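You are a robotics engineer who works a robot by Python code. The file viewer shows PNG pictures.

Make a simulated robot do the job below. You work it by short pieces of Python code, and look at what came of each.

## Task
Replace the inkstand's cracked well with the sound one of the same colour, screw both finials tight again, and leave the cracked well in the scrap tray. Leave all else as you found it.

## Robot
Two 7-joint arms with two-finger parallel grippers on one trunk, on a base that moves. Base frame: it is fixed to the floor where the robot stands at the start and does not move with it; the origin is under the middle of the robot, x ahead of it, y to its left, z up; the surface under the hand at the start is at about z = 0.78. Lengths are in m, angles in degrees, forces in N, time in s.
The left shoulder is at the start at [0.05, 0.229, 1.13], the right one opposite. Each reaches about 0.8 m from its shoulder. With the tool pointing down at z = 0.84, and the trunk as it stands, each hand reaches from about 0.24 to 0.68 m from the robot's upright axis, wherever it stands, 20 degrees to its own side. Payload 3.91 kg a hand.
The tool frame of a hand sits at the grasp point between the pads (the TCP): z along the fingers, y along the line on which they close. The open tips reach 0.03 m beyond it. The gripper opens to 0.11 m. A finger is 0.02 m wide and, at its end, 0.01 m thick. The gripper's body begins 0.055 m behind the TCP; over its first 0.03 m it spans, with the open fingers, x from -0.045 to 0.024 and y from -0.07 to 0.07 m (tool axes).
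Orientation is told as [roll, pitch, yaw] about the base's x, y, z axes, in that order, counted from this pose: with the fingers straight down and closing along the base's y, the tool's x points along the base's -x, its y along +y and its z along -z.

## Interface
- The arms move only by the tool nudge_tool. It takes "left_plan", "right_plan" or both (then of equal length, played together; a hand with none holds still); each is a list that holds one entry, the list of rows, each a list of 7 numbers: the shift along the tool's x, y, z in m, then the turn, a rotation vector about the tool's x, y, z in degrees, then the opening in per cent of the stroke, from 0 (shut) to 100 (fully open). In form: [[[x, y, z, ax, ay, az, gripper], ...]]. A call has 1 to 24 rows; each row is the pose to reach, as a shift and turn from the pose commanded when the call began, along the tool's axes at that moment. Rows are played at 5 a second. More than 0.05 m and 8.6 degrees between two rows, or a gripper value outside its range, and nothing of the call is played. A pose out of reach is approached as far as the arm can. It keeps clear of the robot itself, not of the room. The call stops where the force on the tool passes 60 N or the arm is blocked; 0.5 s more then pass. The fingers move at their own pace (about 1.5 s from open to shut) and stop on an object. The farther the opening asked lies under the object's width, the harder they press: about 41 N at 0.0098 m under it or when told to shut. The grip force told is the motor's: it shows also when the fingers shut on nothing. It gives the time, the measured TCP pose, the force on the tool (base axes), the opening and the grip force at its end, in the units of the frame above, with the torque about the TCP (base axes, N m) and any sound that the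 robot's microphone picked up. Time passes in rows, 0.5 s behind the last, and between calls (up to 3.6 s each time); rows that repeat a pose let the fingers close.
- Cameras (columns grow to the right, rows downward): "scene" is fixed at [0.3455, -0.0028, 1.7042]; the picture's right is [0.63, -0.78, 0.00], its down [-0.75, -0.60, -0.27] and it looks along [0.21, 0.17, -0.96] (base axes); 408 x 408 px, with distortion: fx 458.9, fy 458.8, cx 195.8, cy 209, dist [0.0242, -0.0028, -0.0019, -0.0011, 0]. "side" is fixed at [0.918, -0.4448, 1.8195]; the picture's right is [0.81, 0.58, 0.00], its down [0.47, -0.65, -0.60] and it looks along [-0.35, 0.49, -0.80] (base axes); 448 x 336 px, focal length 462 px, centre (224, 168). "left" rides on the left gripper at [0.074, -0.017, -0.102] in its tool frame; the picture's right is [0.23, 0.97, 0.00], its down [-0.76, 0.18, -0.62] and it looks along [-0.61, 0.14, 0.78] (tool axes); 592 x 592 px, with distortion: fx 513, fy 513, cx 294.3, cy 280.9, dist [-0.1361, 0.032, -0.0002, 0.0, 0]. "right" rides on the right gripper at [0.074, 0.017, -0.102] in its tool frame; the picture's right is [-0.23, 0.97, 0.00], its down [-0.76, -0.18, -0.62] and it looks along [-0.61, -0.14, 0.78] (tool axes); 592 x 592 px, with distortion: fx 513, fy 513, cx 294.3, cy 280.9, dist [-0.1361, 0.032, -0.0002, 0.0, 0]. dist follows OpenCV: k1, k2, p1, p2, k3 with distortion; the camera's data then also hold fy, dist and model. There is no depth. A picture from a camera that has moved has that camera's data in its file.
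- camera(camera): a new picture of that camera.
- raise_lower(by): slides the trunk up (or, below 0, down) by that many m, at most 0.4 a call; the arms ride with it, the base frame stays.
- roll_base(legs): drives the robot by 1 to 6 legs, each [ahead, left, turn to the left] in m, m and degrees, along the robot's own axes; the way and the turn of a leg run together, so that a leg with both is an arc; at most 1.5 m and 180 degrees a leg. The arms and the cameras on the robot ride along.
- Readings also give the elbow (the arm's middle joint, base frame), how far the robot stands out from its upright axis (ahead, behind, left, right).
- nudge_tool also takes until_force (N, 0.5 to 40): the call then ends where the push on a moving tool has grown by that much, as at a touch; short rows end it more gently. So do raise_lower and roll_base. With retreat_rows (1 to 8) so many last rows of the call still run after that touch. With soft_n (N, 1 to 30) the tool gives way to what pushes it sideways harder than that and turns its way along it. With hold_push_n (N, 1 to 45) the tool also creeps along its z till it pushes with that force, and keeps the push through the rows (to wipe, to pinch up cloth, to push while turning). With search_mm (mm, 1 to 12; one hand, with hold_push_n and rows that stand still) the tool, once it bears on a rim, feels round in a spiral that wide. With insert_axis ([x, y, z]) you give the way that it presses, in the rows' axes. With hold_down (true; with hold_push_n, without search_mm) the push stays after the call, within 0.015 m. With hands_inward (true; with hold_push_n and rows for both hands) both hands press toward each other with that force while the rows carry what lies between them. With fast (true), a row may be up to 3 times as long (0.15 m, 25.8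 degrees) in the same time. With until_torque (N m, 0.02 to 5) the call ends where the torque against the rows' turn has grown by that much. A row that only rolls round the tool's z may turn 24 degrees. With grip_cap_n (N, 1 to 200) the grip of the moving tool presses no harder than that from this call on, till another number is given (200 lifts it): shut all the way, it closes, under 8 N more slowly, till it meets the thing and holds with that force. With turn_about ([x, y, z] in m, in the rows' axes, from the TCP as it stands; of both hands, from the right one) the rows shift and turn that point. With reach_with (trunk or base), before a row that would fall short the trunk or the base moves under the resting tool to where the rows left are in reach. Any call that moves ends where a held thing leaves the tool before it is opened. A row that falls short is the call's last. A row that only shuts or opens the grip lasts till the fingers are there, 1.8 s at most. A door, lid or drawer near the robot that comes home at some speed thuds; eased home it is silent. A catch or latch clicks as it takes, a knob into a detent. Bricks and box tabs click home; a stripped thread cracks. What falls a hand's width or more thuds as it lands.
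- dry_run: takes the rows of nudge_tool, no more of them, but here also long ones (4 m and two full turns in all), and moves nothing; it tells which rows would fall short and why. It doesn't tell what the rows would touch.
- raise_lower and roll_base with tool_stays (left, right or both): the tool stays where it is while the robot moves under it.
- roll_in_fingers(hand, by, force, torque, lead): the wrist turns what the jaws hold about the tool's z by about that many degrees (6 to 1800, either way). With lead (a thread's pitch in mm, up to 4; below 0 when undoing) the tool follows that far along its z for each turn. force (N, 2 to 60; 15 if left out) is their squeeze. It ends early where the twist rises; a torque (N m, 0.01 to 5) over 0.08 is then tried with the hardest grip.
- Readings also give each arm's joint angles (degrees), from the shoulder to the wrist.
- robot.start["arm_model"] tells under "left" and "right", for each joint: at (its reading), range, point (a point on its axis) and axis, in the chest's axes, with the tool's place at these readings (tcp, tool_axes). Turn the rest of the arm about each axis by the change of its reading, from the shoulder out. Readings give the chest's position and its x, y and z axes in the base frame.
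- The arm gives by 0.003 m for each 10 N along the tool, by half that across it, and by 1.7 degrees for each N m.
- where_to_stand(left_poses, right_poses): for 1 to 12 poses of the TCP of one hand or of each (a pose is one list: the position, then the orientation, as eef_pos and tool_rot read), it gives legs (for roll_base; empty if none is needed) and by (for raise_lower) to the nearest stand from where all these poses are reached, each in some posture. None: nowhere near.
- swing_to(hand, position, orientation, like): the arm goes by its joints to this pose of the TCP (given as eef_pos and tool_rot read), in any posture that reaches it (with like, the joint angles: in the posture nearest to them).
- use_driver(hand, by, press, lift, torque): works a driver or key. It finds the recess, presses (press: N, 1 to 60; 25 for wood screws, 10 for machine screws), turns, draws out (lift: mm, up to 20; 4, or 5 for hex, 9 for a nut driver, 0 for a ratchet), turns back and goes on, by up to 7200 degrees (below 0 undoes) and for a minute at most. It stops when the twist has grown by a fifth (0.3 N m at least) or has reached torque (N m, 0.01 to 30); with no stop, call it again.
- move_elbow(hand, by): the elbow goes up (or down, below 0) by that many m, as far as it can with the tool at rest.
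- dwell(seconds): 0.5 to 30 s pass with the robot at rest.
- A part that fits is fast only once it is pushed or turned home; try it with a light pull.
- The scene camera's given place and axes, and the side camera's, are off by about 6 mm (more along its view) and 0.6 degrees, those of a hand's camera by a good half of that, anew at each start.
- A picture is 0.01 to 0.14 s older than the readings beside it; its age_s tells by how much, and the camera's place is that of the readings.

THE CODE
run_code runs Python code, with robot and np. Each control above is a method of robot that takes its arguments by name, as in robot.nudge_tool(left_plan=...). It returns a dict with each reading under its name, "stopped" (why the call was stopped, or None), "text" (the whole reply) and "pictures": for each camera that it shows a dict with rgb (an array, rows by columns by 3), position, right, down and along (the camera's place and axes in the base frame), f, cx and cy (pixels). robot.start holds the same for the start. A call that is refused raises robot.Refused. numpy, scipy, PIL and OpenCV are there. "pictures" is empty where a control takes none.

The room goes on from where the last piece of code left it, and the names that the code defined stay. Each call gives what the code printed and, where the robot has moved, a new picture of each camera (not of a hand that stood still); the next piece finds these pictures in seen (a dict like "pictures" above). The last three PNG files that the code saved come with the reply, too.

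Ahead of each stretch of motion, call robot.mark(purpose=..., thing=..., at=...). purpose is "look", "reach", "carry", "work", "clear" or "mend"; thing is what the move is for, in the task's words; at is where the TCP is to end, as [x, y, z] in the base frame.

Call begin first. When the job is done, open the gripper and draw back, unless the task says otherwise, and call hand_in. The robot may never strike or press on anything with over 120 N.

Request:
begin()

```text
The code runs in /workdir/runs/start0.
clock: 0.0
left_eef_pos: [0.5041, 0.2802, 1.0119]
left_tool_rot: [0.0, 0.0, 0.0]
left_force: [1.0, 0.1, -1.0]
left_torque: [-0.01, 0.01, -0.02]
left_grip_width: 0.11
left_finger_force: 0.2
left_joint angles: [74.4, 44.3, -53.1, 89.1, 77.3, -115.2, 38.4]
left_elbow: [0.2771, 0.4307, 1.0776]
right_eef_pos: [0.4596, -0.1399, 0.9973]
right_tool_rot: [-0.1, 0.0, 0.0]
right_force: [-0.7, -0.3, -0.8]
right_torque: [-0.03, 0.0, 0.02]
right_grip_width: 0.1102
right_finger_force: 0.1
right_joint angles: [74.1, 31.1, -58.3, 99.9, -100.5, 114.8, -117.3]
right_elbow: [0.3187, -0.3715, 1.0634]
trunk travel left (down, up): [-0.35, 0.153]
robot x, y, heading: [0.002, 0.001, -0.0]
stands out: [0.552, 0.295, 0.508, 0.446]
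chest position: [-0.0003, -0.0011, 1.1298]
chest axes: [[1.0, 0.0, 0.0], [0.0, 1.0, 0.0], [0.0, 0.0, 1.0]]
at 0 s; pictures: scene, right, left, side
```

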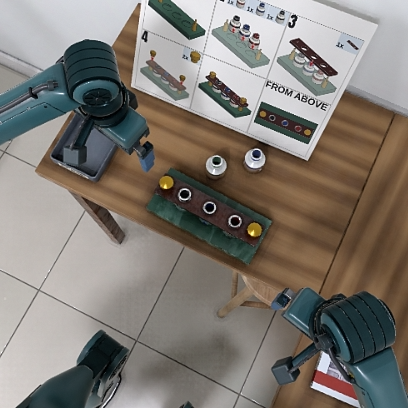

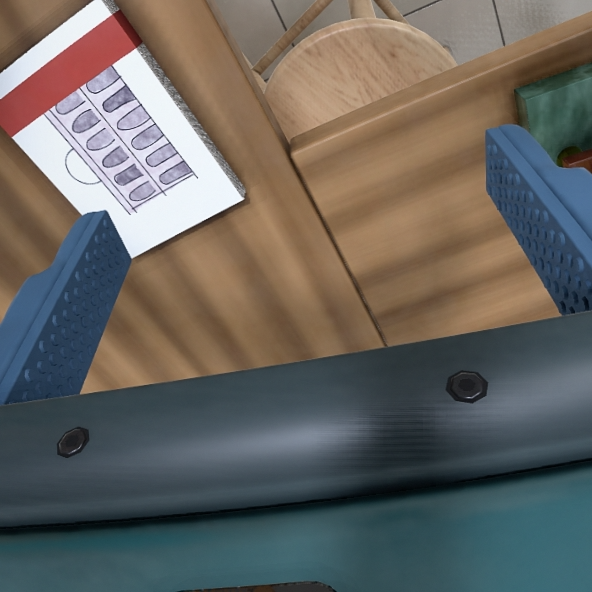

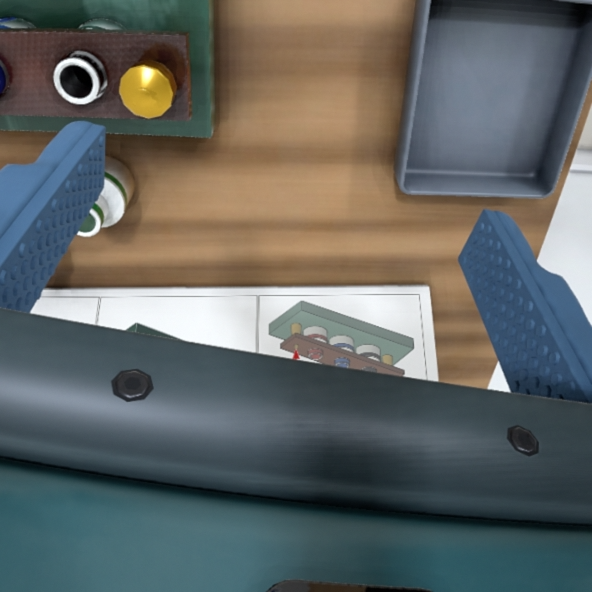

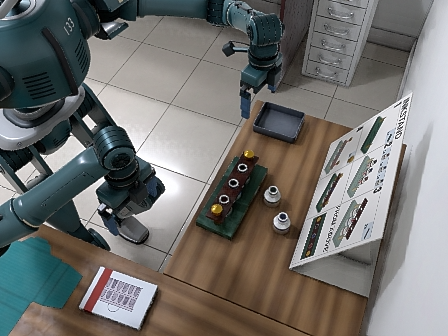

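```python
from PIL import Image
import cv2
print(robot.start.keys())
P=robot.start['pictures']
for k,v in P.items():
    print(k,{a:(b if a!='rgb' else b.shape) for a,b in v.items()})
def crop(p,box,s,name):
    im=Image.fromarray(p['rgb']).crop(box)
    im=im.resize((int(im.width*s),int(im.height*s)),Image.LANCZOS); im.save(name)
crop(P['scene'],(120,0,390,170),4.5,'a.png')
crop(P['scene'],(130,130,290,280),7,'b.png')
crop(P['side'],(180,80,420,290),5,'c.png')
print(robot.start['arm_model'])
```

```text
dict_keys(['stopped', 'text', 'clock', 'left_eef_pos', 'left_tool_rot', 'left_force', 'left_torque', 'left_grip_width', 'left_finger_force', 'left_joint angles', 'left_elbow', 'right_eef_pos', 'right_tool_rot', 'right_force', 'right_torque', 'right_grip_width', 'right_finger_force', 'right_joint angles', 'right_elbow', 'trunk travel left (down, up)', 'robot x, y, heading', 'stands out', 'chest position', 'chest axes', 'pictures', 'arm_model'])
scene {'position': array([ 0.3455, -0.0028,  1.7042]), 'right': array([ 0.6256, -0.7801,  0.    ]), 'down': array([-0.7505, -0.6019, -0.2727]), 'along': array([ 0.2127,  0.1706, -0.9621]), 'f': 458.9, 'cx': 195.8, 'cy': 209.0, 'fy': 458.8, 'dist': array([ 0.0242, -0.0028, -0.0019, -0.0011,  0.    ]), 'model': 'radial', 'age_s': 0.043, 'rgb': (408, 408, 3)}
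right {'position': array([ 0.3858, -0.1226,  1.0995]), 'right': array([ 2.274e-01,  9.738e-01, -4.000e-04]), 'down': array([ 0.7613, -0.1775,  0.6236]), 'along': array([ 0.6072, -0.1421, -0.7818]), 'f': 513.0, 'cx': 294.3, 'cy': 280.9, 'fy': 513.0, 'dist': array([-0.1361,  0.032 , -0.0002,  0.    ,  0.    ]), 'model': 'radial', 'age_s': 0.041, 'rgb': (592, 592, 3)}
left {'position': array([0.4312, 0.2635, 1.1149]), 'right': array([-0.2291,  0.9734,  0.0016]), 'down': array([0.7614, 0.1783, 0.6233]), 'along': array([ 0.6064,  0.144 , -0.782 ]), 'f': 513.0, 'cx': 294.3, 'cy': 280.9, 'fy': 513.0, 'dist': array([-0.1361,  0.032 , -0.0002,  0.    ,  0.    ]), 'model': 'radial', 'age_s': 0.03, 'rgb': (592, 592, 3)}
side {'position': array([ 0.918 , -0.4448,  1.8195]), 'right': array([0.8133, 0.5818, 0.    ]), 'down': array([ 0.4655, -0.6508, -0.5998]), 'along': array([-0.349 ,  0.4878, -0.8001]), 'f': 461.6, 'cx': 224.0, 'cy': 168.0, 'age_s': 0.031, 'rgb': (336, 448, 3)}
{'left': {'at': [74.42, 44.28, -53.11, 89.07, 77.31, -115.17, 38.37], 'range': [[-66.0, 170.0], [-23.0, 147.0], [-147.0, 147.0], [2.0, 144.0], [-164.0, 164.0], [-115.0, 115.0], [-172.0, 172.0]], 'point': [[0.05, 0.1646, 0.0], [0.05, 0.229, 0.0], [0.1141, 0.2939, -0.0179], [0.2778, 0.434, -0.051], [0.3595, 0.3943, -0.0142], [0.5044, 0.2798, 0.0725], [0.5044, 0.2798, 0.0175]], 'axis': [[0.0, -1.0, 0.0], [0.2685, 0.0, 0.9633], [-0.6896, -0.6982, 0.1922], [0.189, -0.4298, -0.8829], [-0.7102, 0.5611, -0.4251], [-0.6201, -0.7845, 0.0003], [0.0003, 0.0002, 1.0]], 'slides': [False, False, False, False, False, False, False], 'tcp': [0.5043, 0.2798, -0.1175], 'tool_axes': [[-1.0, -0.0008, 0.0003], [-0.0008, 1.0, -0.0002], [-0.0003, -0.0002, -1.0]]}, 'right': {'at': [74.07, 31.06, -58.28, 99.92, -100.51, 114.83, -117.29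], 'range': [[-66.0, 170.0], [-23.0, 147.0], [-147.0, 147.0], [2.0, 144.0], [-164.0, 164.0], [-115.0, 115.0], [-172.0, 172.0]], 'point': [[0.05, -0.1646, 0.0], [0.05, -0.229, 0.0], [0.1266, -0.277, -0.0219], [0.3167, -0.3744, -0.0652], [0.3748, -0.3046, -0.0282], [0.4597, -0.14, 0.0575], [0.4597, -0.14, 0.0025]], 'axis': [[0.0, -1.0, 0.0], [-0.2745, 0.0, -0.9616], [0.8237, -0.5159, -0.2352], [-0.0273, -0.4504, 0.8924], [0.416, 0.8066, 0.4199], [-0.8888, 0.4584, -0.0002], [0.0002, 0.0, -1.0]], 'slides': [False, False, False, False, False, False, False], 'tcp': [0.4597, -0.14, -0.1325], 'tool_axes': [[-1.0, -0.0002, -0.0002], [-0.0002, 1.0, 0.0], [0.0002, 0.0, -1.0]]}}
at 0 s; pictures: a.png, b.png, c.png
```

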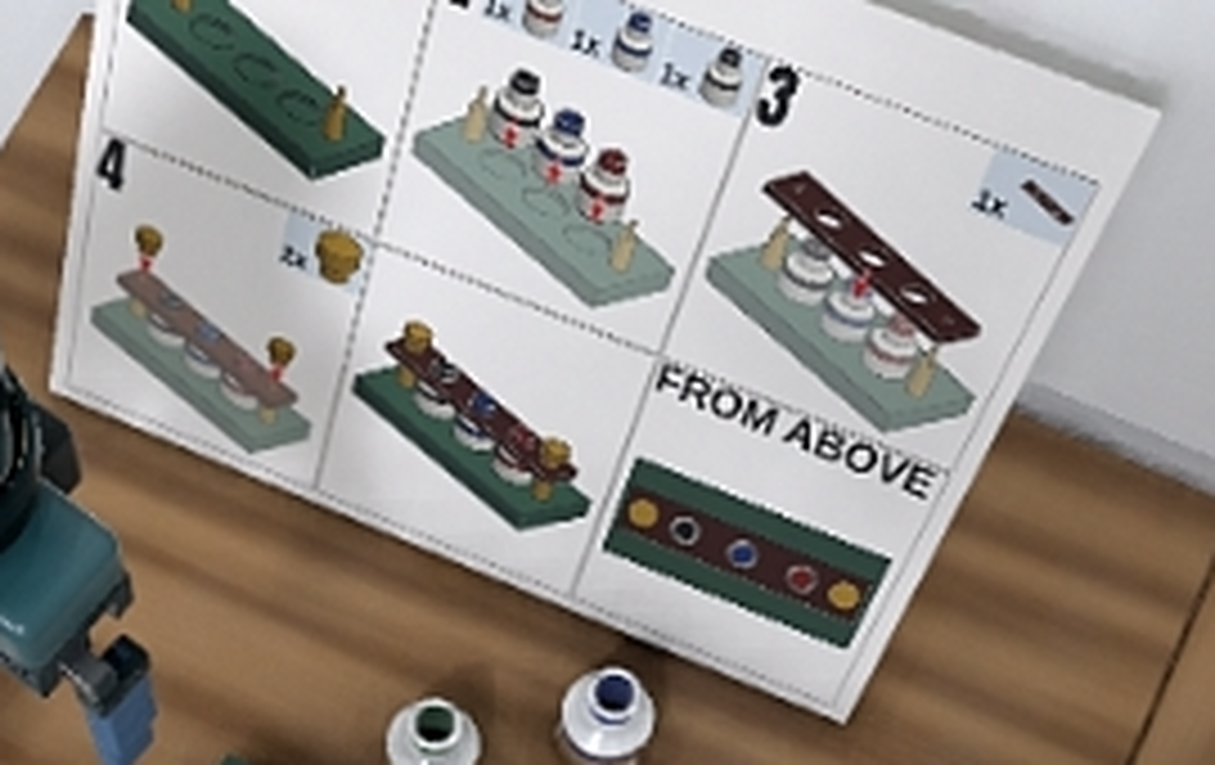

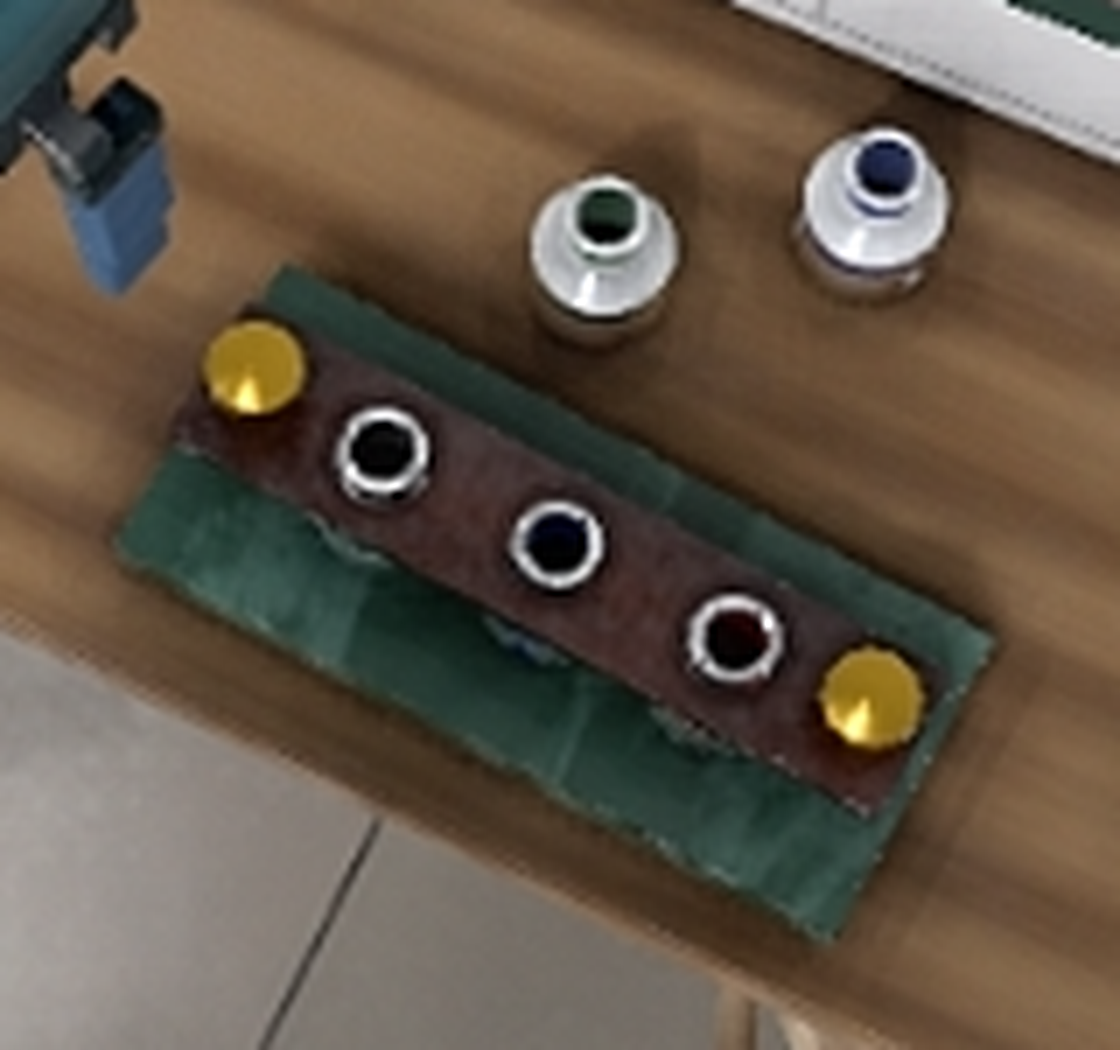

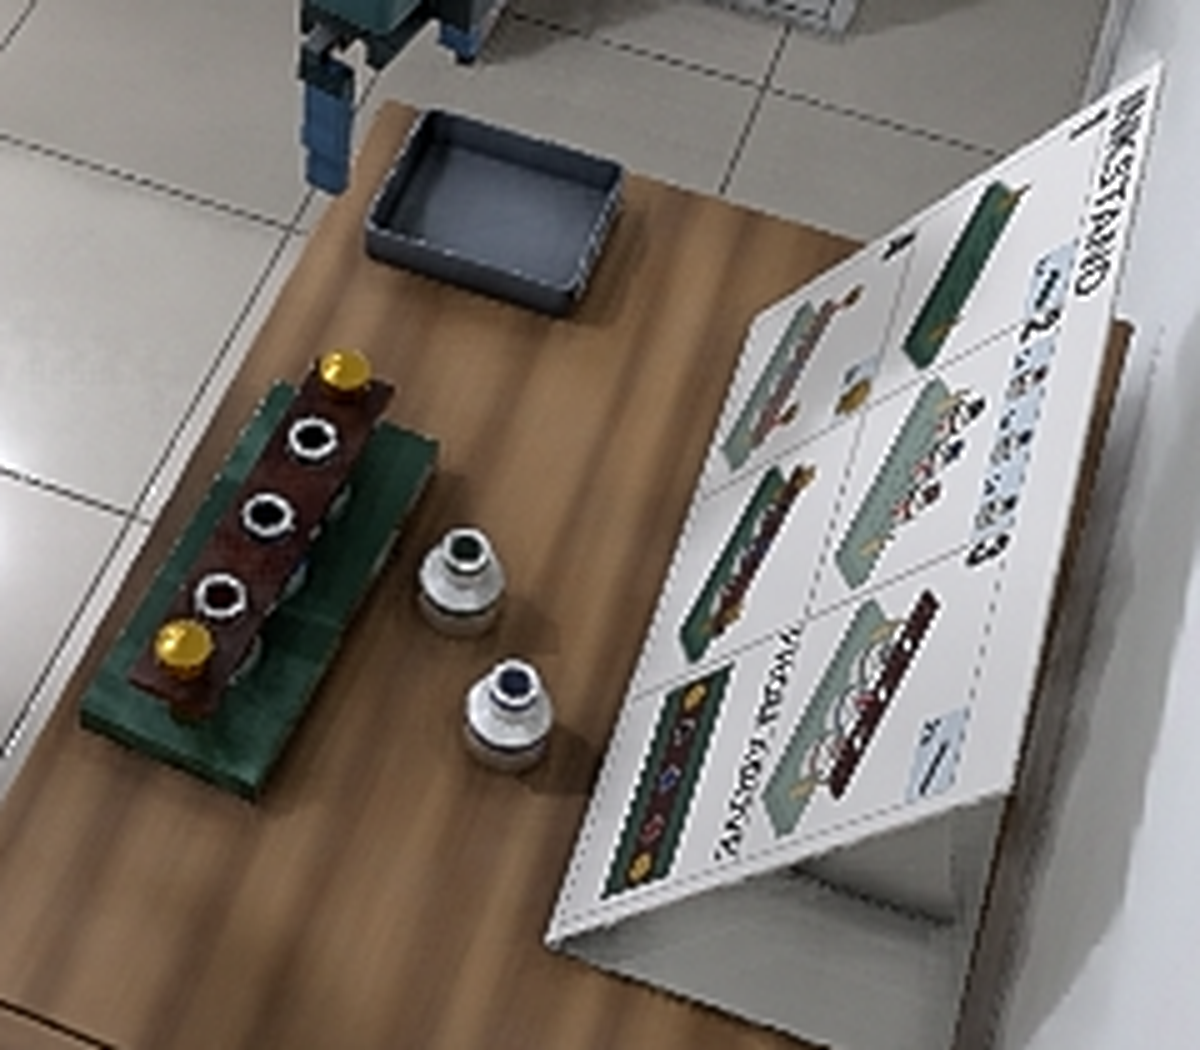

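```python
from scipy.spatial.transform import Rotation as Rot
from scipy.optimize import least_squares
def K_(p): return np.array([[p['f'],0,p['cx']],[0,p.get('fy',p['f']),p['cy']],[0,0,1.]])
def D_(p): return np.array(p.get('dist',np.zeros(5)),float)
def R_(p): return np.array([p['right'],p['down'],p['along']]).T
def ray(p,u,v):
    x=cv2.undistortPointsIter(np.array([[[u,v]]],float),K_(p),D_(p),None,None,(3,100,1e-10))[0,0]
    d=R_(p)@np.array([x[0],x[1],1]); return np.array(p['position']),d/np.linalg.norm(d)
def atz(p,u,v,z):
    o,d=ray(p,u,v); return o+d*(z-o[2])/d[2]
def proj(p,X):
    X=np.atleast_2d(X).astype(float); c=(X-p['position'])@R_(p)
    return cv2.projectPoints(c,np.zeros(3),np.zeros(3),K_(p),D_(p))[0][:,0]
def tri(*obs):
    A=np.zeros((3,3));b=np.zeros(3);rs=[]
    for p,u,v in obs:
        o,d=ray(p,u,v);M=np.eye(3)-np.outer(d,d);A+=M;b+=M@o;rs.append((o,M))
    X=np.linalg.solve(A,b)
    return X,[round(float(np.linalg.norm(M@(X-o))),4) for o,M in rs]
np.set_printoptions(precision=4,suppress=True)
S=lambda x,y:(P['scene'],130+x/7-.5,130+y/7-.5)
C=lambda x,y:(P['side'],180+x/5-.5,80+y/5-.5)
L=lambda x,y:(P['left'],x,y)
for n,o in dict(finL=[S(255,367),C(344,369)],finL3=[S(255,367),C(344,369),L(147,91)],finR=[S(871,696),C(182,643)],black=[S(383,451),C(313,438)],black3=[S(383,451),C(313,438),L(78,79)],blue=[S(557,544),C(268,514)],red=[S(735,637),C(220,595)],spG=[S(607,215),C(466,549)],spB=[S(886,167),C(515,681)],
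  cFL=[S(285,265),C(438,440)],cFL3=[S(285,265),C(438,440),L(212,136)],cFR=[S(995,640),C(255,785)],cNR=[S(830,935),C(82,710)],cNL=[S(117,540),C(278,382)]).items():
    print(n,*tri(*o))
crop(P['left'],(0,0,260,260),4,'a.png')
crop(P['right'],(450,30,592,230),4,'b.png')
crop(P['scene'],(20,90,170,230),6,'c.png')
```

```text
finL [0.5314 0.2167 0.8721] [0.0073, 0.0073]
finL3 [0.5286 0.2155 0.8708] [0.0102, 0.0047, 0.0061]
finR [0.5626 0.0301 0.8718] [0.0074, 0.0074]
black [0.5381 0.1778 0.8581] [0.0068, 0.0068]
black3 [0.5351 0.1768 0.8567] [0.0098, 0.0042, 0.0065]
blue [0.5471 0.1239 0.8586] [0.0067, 0.0067]
red [0.5563 0.0696 0.8591] [0.007, 0.007]
spG [0.6361 0.175  0.8434] [0.0076, 0.0076]
spB [0.6975 0.1215 0.8445] [0.0074, 0.0074]
cFL [0.5756 0.247  0.8111] [0.0069, 0.0069]
cFL3 [0.5729 0.2461 0.8084] [0.0102, 0.0039, 0.0066]
cFR [0.6157 0.0158 0.8074] [0.0067, 0.0067]
cNR [0.5187 0.0016 0.8029] [0.0066, 0.0066]
cNL [0.4803 0.2315 0.808 ] [0.0072, 0.0072]
at 0 s; pictures: a.png, b.png, c.png
```

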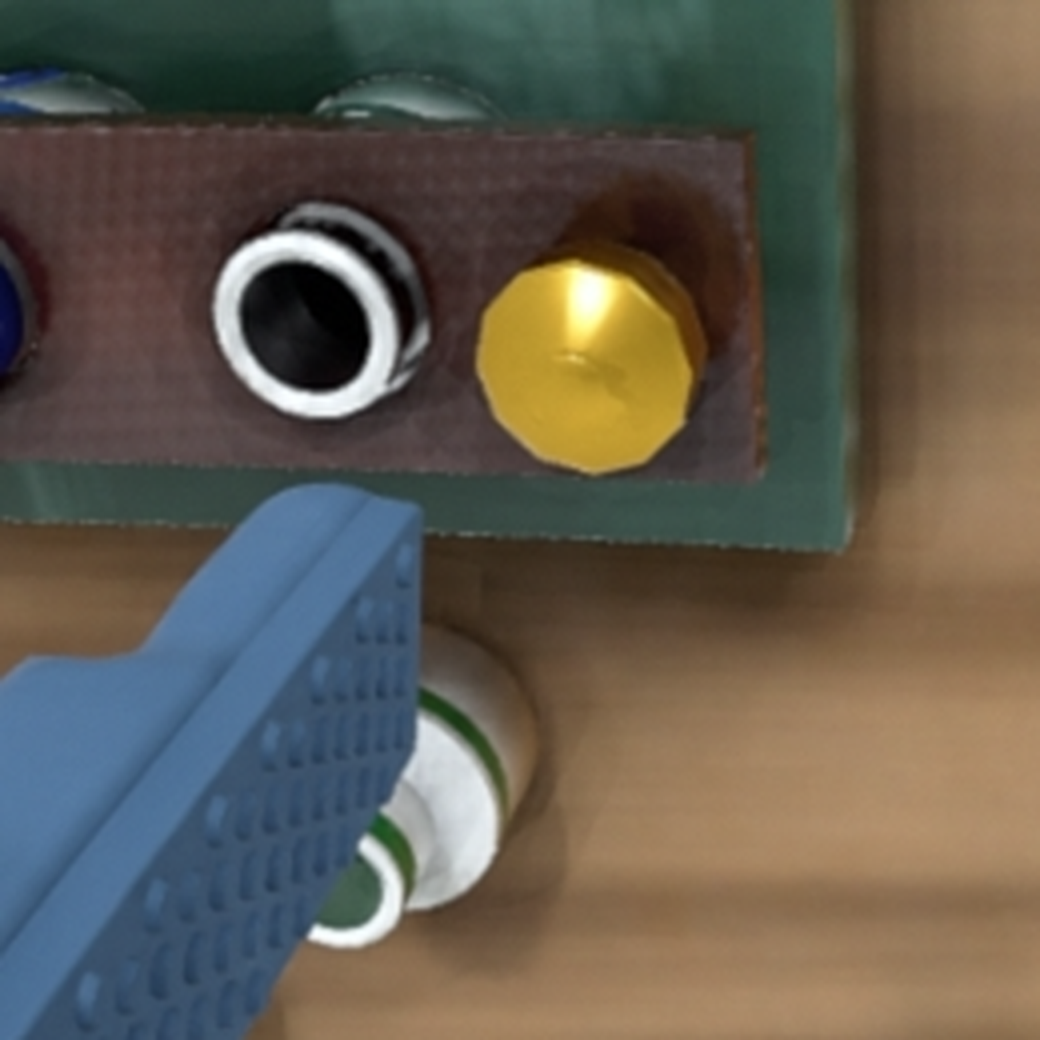

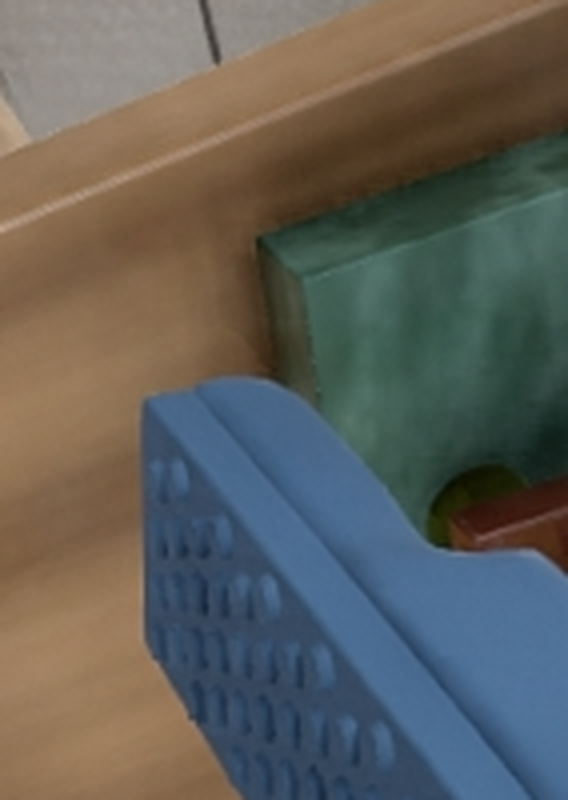

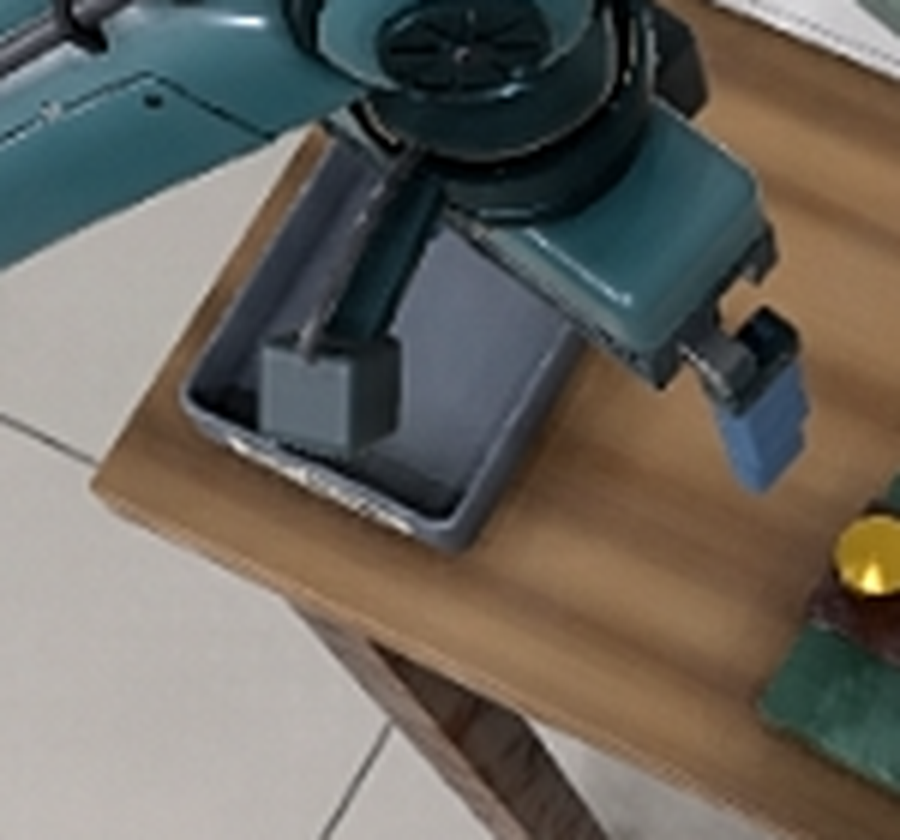

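```python
R0=np.diag([-1.,1,-1])
def Rtool(rpy): return Rot.from_euler('xyz',rpy,degrees=True).as_matrix()@R0
def pose(r,h): return np.array(r[h+'_eef_pos']),Rtool(r[h+'_tool_rot'])
for h in ['left','right']:
    p,R=pose(robot.start,h)
    c=P[h]; print(h,R.T@(c['position']-p),(R.T@R_(c)).T)
    for y in(-.055,.055):
        for x in(-.01,.01):
            print(x,y,proj(c,p+R@np.array([x,y,.03])))
def grid(p,box,s,name,step=10,pts=None):
    from PIL import ImageDraw
    im=Image.fromarray(p['rgb']).crop(box)
    im=im.resize((int(im.width*s),int(im.height*s)),Image.BICUBIC)
    d=ImageDraw.Draw(im)
    for u in range((box[0]//step+1)*step,box[2],step):
        x=(u-box[0]+.5)*s; d.line([(x,0),(x,8)],fill='yellow'); d.text((x-8,9),str(u),fill='yellow')
    for v in range((box[1]//step+1)*step,box[3],step):
        y=(v-box[1]+.5)*s; d.line([(0,y),(8,y)],fill='yellow'); d.text((10,y-5),str(v),fill='yellow')
    if pts is not None:
        for u,v in pts:
            x=(u-box[0]+.5)*s;y=(v-box[1]+.5)*s
            d.ellipse([x-1.5,y-1.5,x+1.5,y+1.5],fill='red')
    if name: im.save(name)
    return im
def side_by(ims,name):
    W=sum(i.width for i in ims);H=max(i.height for i in ims);o=Image.new('RGB',(W,H));x=0
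    for i in ims:o.paste(i,(x,0));x+=i.width
    o.save(name)
side_by([grid(P['left'],(40,110,130,220),7,None),grid(P['left'],(445,190,535,300),7,None)],'a.png')
side_by([grid(P['right'],(60,190,150,300),7,None),grid(P['right'],(465,110,555,220),7,None)],'b.png')
```

```text
left [ 0.0729 -0.0167 -0.103 ] [[ 0.2291  0.9734 -0.0016]
 [-0.7614  0.1783 -0.6233]
 [-0.6064  0.144   0.782 ]]
-0.01 -0.055 [[103.9711 191.2282]]
0.01 -0.055 [[105.3579 128.5854]]
-0.01 0.055 [[449.9462 259.369 ]]
0.01 0.055 [[476.2236 207.6042]]
right [ 0.0738  0.0171 -0.1022] [[-0.2274  0.9738 -0.0013]
 [-0.7613 -0.1786 -0.6233]
 [-0.6072 -0.1407  0.782 ]]
-0.01 -0.055 [[136.2151 263.2163]]
0.01 -0.055 [[109.8076 211.6809]]
-0.01 0.055 [[482.1285 195.3877]]
0.01 0.055 [[480.7336 133.0637]]
at 0 s; pictures: a.png, b.png
```

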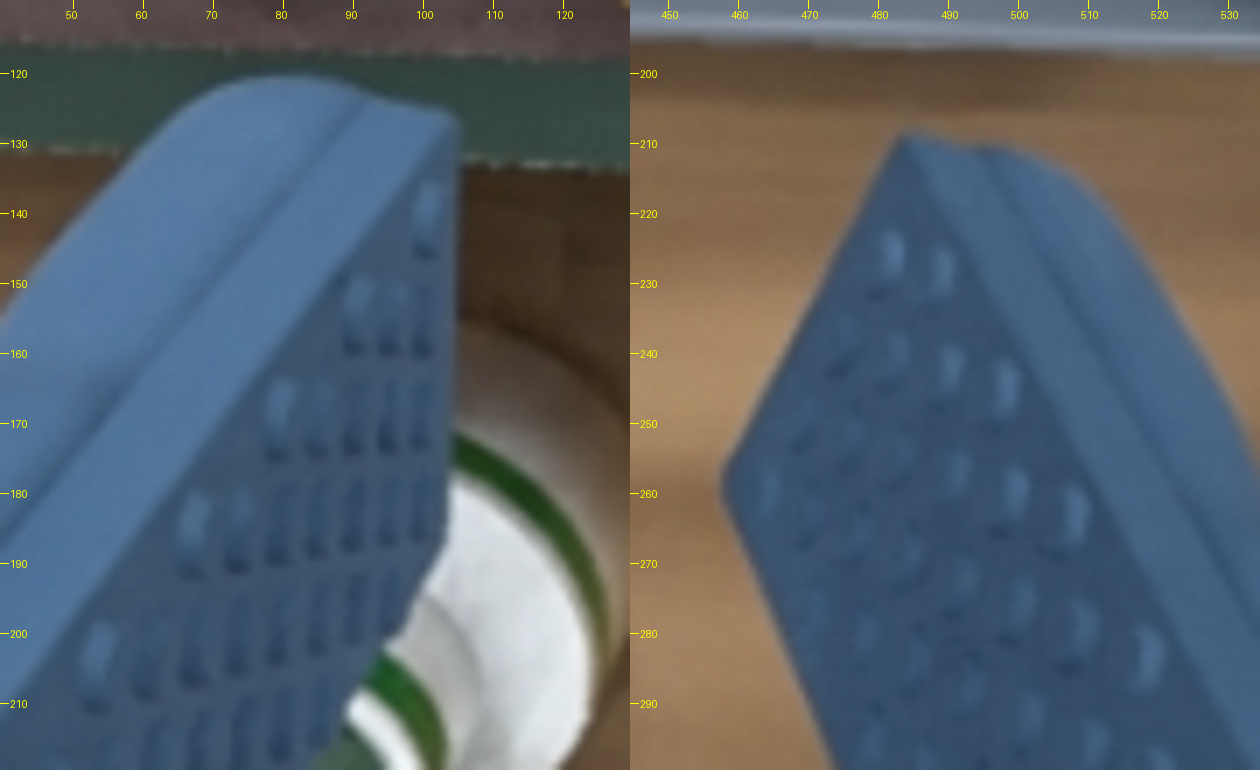

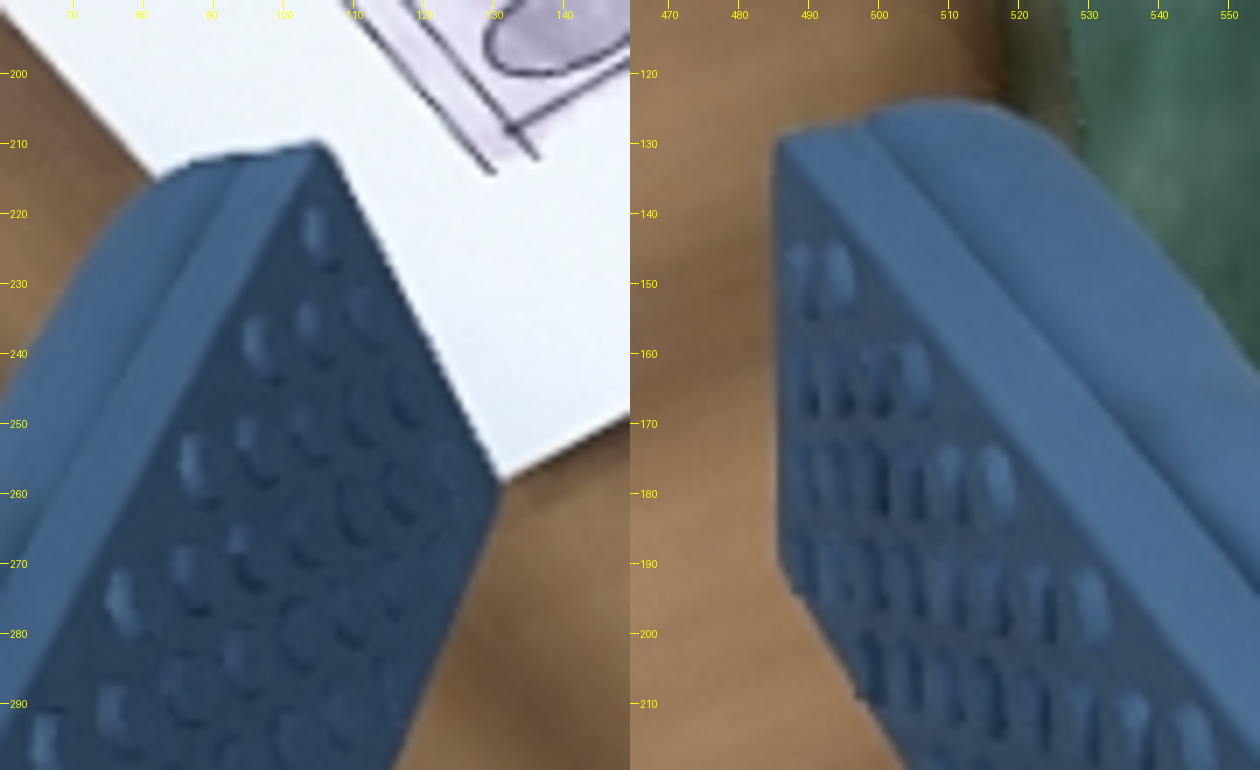

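```python
sc=P['scene'];sd=P['side']
for n,(u,v,z) in dict(tableNL=(36,171,.78),tableNR=(322,290,.78),legL=(120,243,0),wheel=(122,350,.1),wheel2=(100,333,.15),stool1=(220,316,0),stool2=(236,272,0),sheetL=(132,86,.78),sheetR=(308,160,.78),rt_edge=(272,408,.78)).items():
    print(n,atz(sc,u,v,z))
for n,(u,v,z) in dict(wheelR=(148,237,.03),wheelR2=(108,247,.03),rt1=(160,273,.78),rt2=(43,225,.78),tableNL=(256,100,.78),sheetR=(289,268,.78),sheetL=(330,143,.78),tr1=(267,102,.815),tr2=(305,113,.815),tr3=(296,139,.815),tr4=(253,126,.815)).items():
    print(n,atz(sd,u,v,z))
lp=[[.53,.215,.89,0,0,10],[.53,.215,.89,0,0,100],[.546,.123,.87,0,0,10],[.546,.123,.95,0,0,10],[.695,.12,.85,0,0,0],[.695,.12,.95,0,0,0],[.53,.41,.87,0,0,10]]
rp=[[.56,.03,.89,0,0,10],[.56,.03,.89,0,0,-80],[.546,.123,.87,0,0,-80],[.546,.123,.95,0,0,-80]]
r=robot.where_to_stand(left_poses=lp,right_poses=rp);print(r['text'])
Image.fromarray(sc['rgb']).resize((1224,1224),Image.LANCZOS).save('a.png')
Image.fromarray(sd['rgb']).resize((1344,1008),Image.LANCZOS).save('b.png')
```

```text
tableNL [0.4021 0.4797 0.78  ]
tableNR [ 0.5761 -0.14    0.78  ]
legL [0.4389 0.4391 0.    ]
wheel [0.1645 0.1674 0.1   ]
wheel2 [0.1653 0.2531 0.15  ]
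stool1 [ 0.4629 -0.021   0.    ]
stool2 [0.6258 0.0305 0.    ]
sheetL [0.6848 0.4537 0.78  ]
sheetR [0.7867 0.041  0.78  ]
rt_edge [ 0.3383 -0.1904  0.78  ]
wheelR [0.0867 0.148  0.03  ]
wheelR2 [-0.021   0.0115  0.03  ]
rt1 [ 0.523  -0.1572  0.78  ]
rt2 [ 0.1921 -0.2316  0.78  ]
tableNL [0.3905 0.4666 0.78  ]
sheetR [0.7686 0.0344 0.78  ]
sheetL [0.6642 0.4444 0.78  ]
tr1 [0.4402 0.4482 0.815 ]
tr2 [0.5571 0.4753 0.815 ]
tr3 [0.5868 0.3713 0.815 ]
tr4 [0.4595 0.3415 0.815 ]
legs: [[0.15, 0.075, 0.0], [0.0, 0.0, -15.0]]
by: 0.0
at 0 s; pictures: scene, side, a.png, b.png
```

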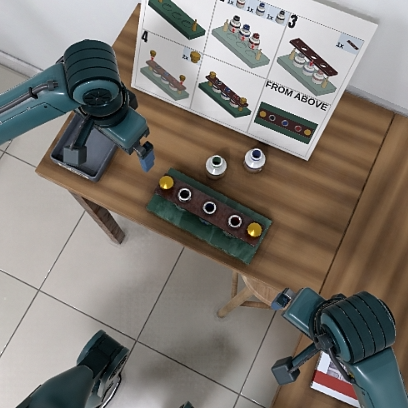

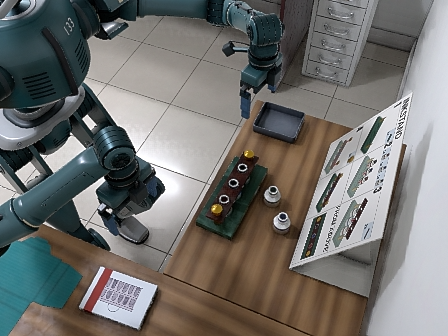

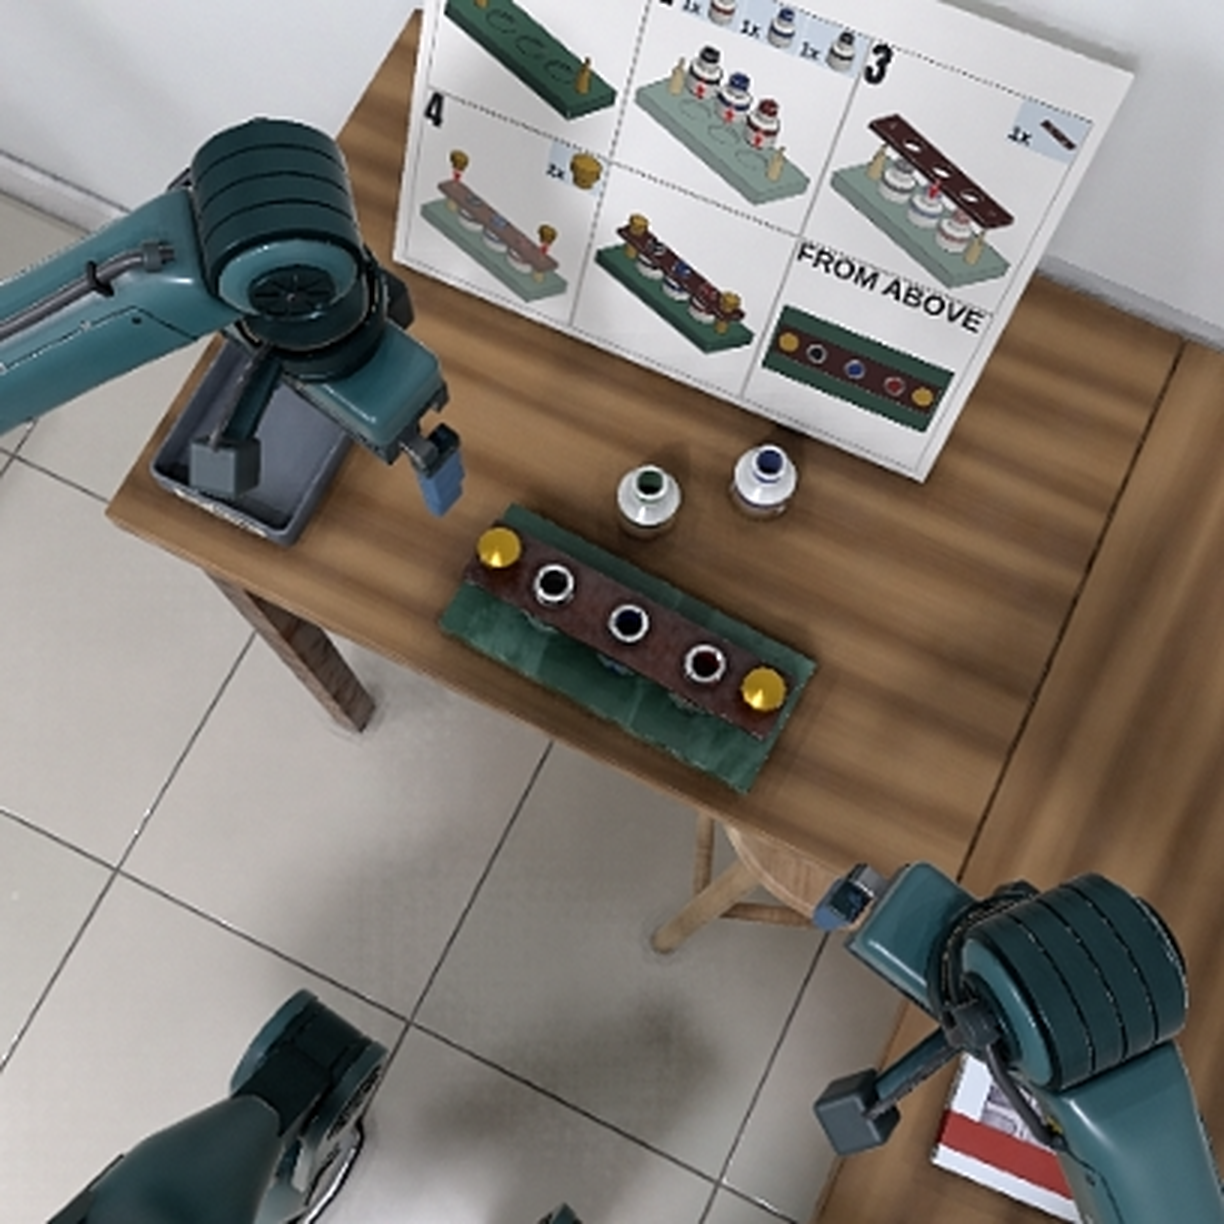

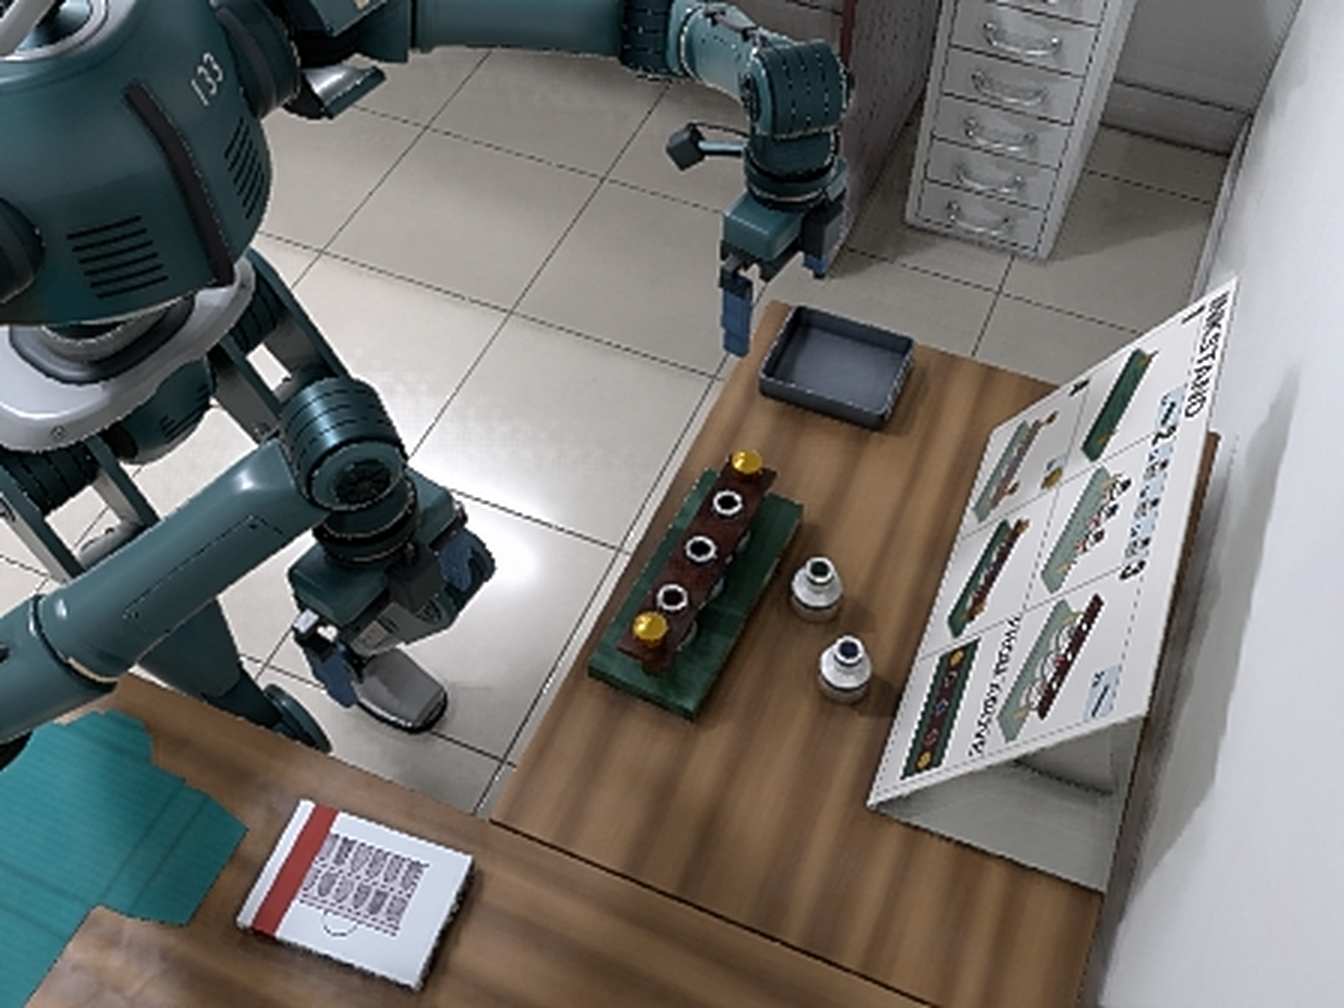

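```python
ST={}
def keep(r):
    ST.update({k:v for k,v in r.items() if k not in('pictures','text')}); return r
keep(robot.start)
def show(r,hs=('left','right')):
    print('t',r.get('clock'),'stopped',r.get('stopped'))
    for h in hs:
        if h+'_eef_pos' in r: print(h,r[h+'_eef_pos'],r[h+'_tool_rot'],'F',r[h+'_force'],'T',r[h+'_torque'],'w',r[h+'_grip_width'],r[h+'_finger_force'],'q',r[h+'_joint angles'])
robot.mark(purpose='reach',thing='left finial',at=[0.614,0.33,1.012])
r=keep(robot.roll_base(legs=[[0.11,0.05,0]]))
print(r['text'])
```

```text
clock: 1.5
left_eef_pos: [0.6148, 0.3282, 1.0121]
left_tool_rot: [0.0, 0.0, 0.0]
left_force: [0.1, -0.3, 0.2]
left_torque: [0.03, -0.01, 0.03]
left_grip_width: 0.11
left_finger_force: 0.0
left_joint angles: [74.4, 44.3, -53.1, 89.1, 77.3, -115.2, 38.4]
left_elbow: [0.3873, 0.4836, 1.0739]
right_eef_pos: [0.5692, -0.0916, 0.9976]
right_tool_rot: [-0.1, 0.0, 0.0]
right_force: [0.0, -0.1, 0.2]
right_torque: [-0.01, 0.03, 0.03]
right_grip_width: 0.1102
right_finger_force: 0.2
right_joint angles: [74.1, 31.0, -58.3, 99.9, -100.5, 114.8, -117.3]
right_elbow: [0.4295, -0.3252, 1.0658]
trunk travel left (down, up): [-0.35, 0.153]
robot x, y, heading: [0.1081, 0.053, -0.1]
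stands out: [0.553, 0.295, 0.508, 0.445]
chest position: [0.1099, 0.0489, 1.1304]
chest axes: [[1.0, 0.0, -0.0005], [0.0, 1.0, -0.0002], [0.0005, 0.0002, 1.0]]
at 1 s; pictures: scene, right, left, side
```

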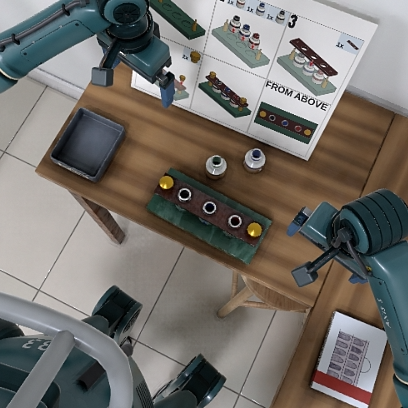

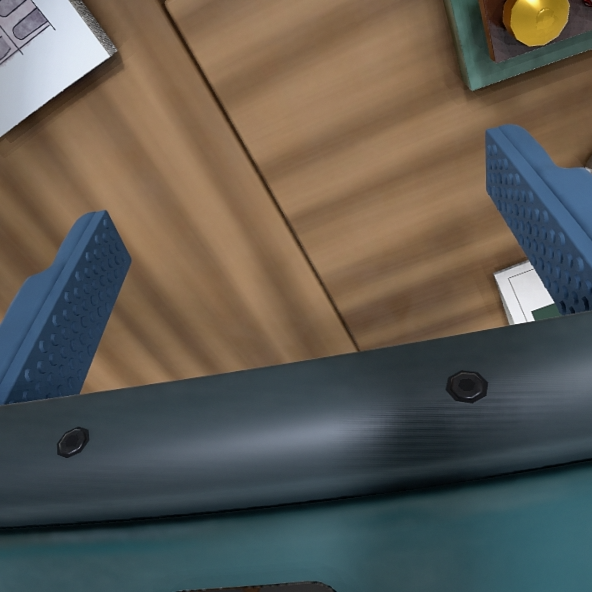

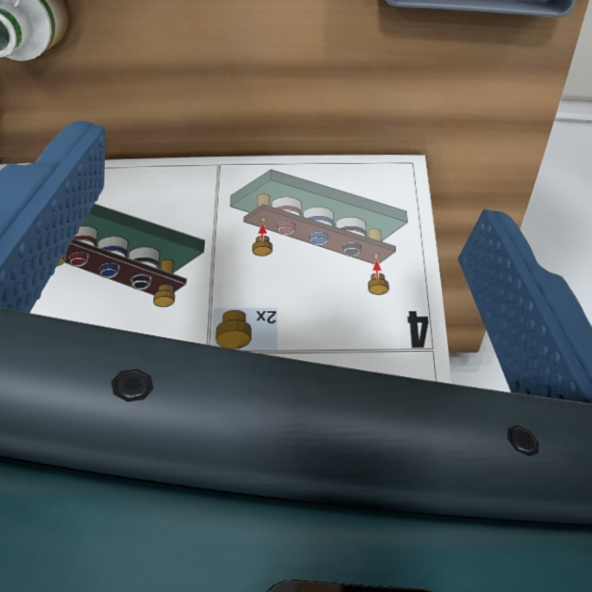

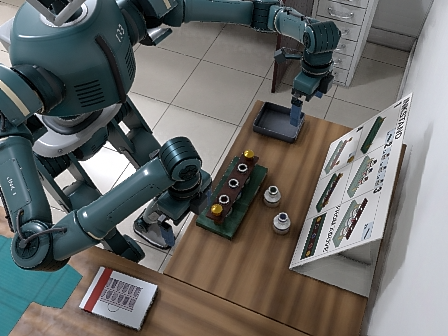

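```python
P1=dict(seen)
im=Image.fromarray(P1['left']['rgb']).crop((50,155,440,355)).rotate(180); im.resize((390*4,200*4),Image.LANCZOS).save('a.png')
side_by([grid(P1['right'],(440,0,592,110),6,None)],'b.png')
print('FR corner',tri((P1['right'],471,90),S(995,640),C(255,785)))
print('finR',tri((P1['right'],540,16),S(871,696),C(182,643)))
print('sheet corner L',tri((P1['left'],425,155),(P['left'],429,285.5)))
print('sheet line',tri((P1['left'],219,164.5),(P['left'],258,295)))
print('book',tri((P1['right'],117,50),(P['right'],245,196)))
```

```text
FR corner (array([0.6142, 0.014 , 0.8003]), [0.0077, 0.0106, 0.004])
finR (array([0.5611, 0.0287, 0.8645]), [0.0071, 0.0109, 0.0051])
sheet corner L (array([0.6654, 0.4342, 0.7861]), [0.0003, 0.0003])
sheet line (array([0.702 , 0.297 , 0.7931]), [0.0002, 0.0002])
book (array([ 0.5428, -0.1915,  0.7937]), [0.0026, 0.0026])
at 1 s; pictures: a.png, b.png
```

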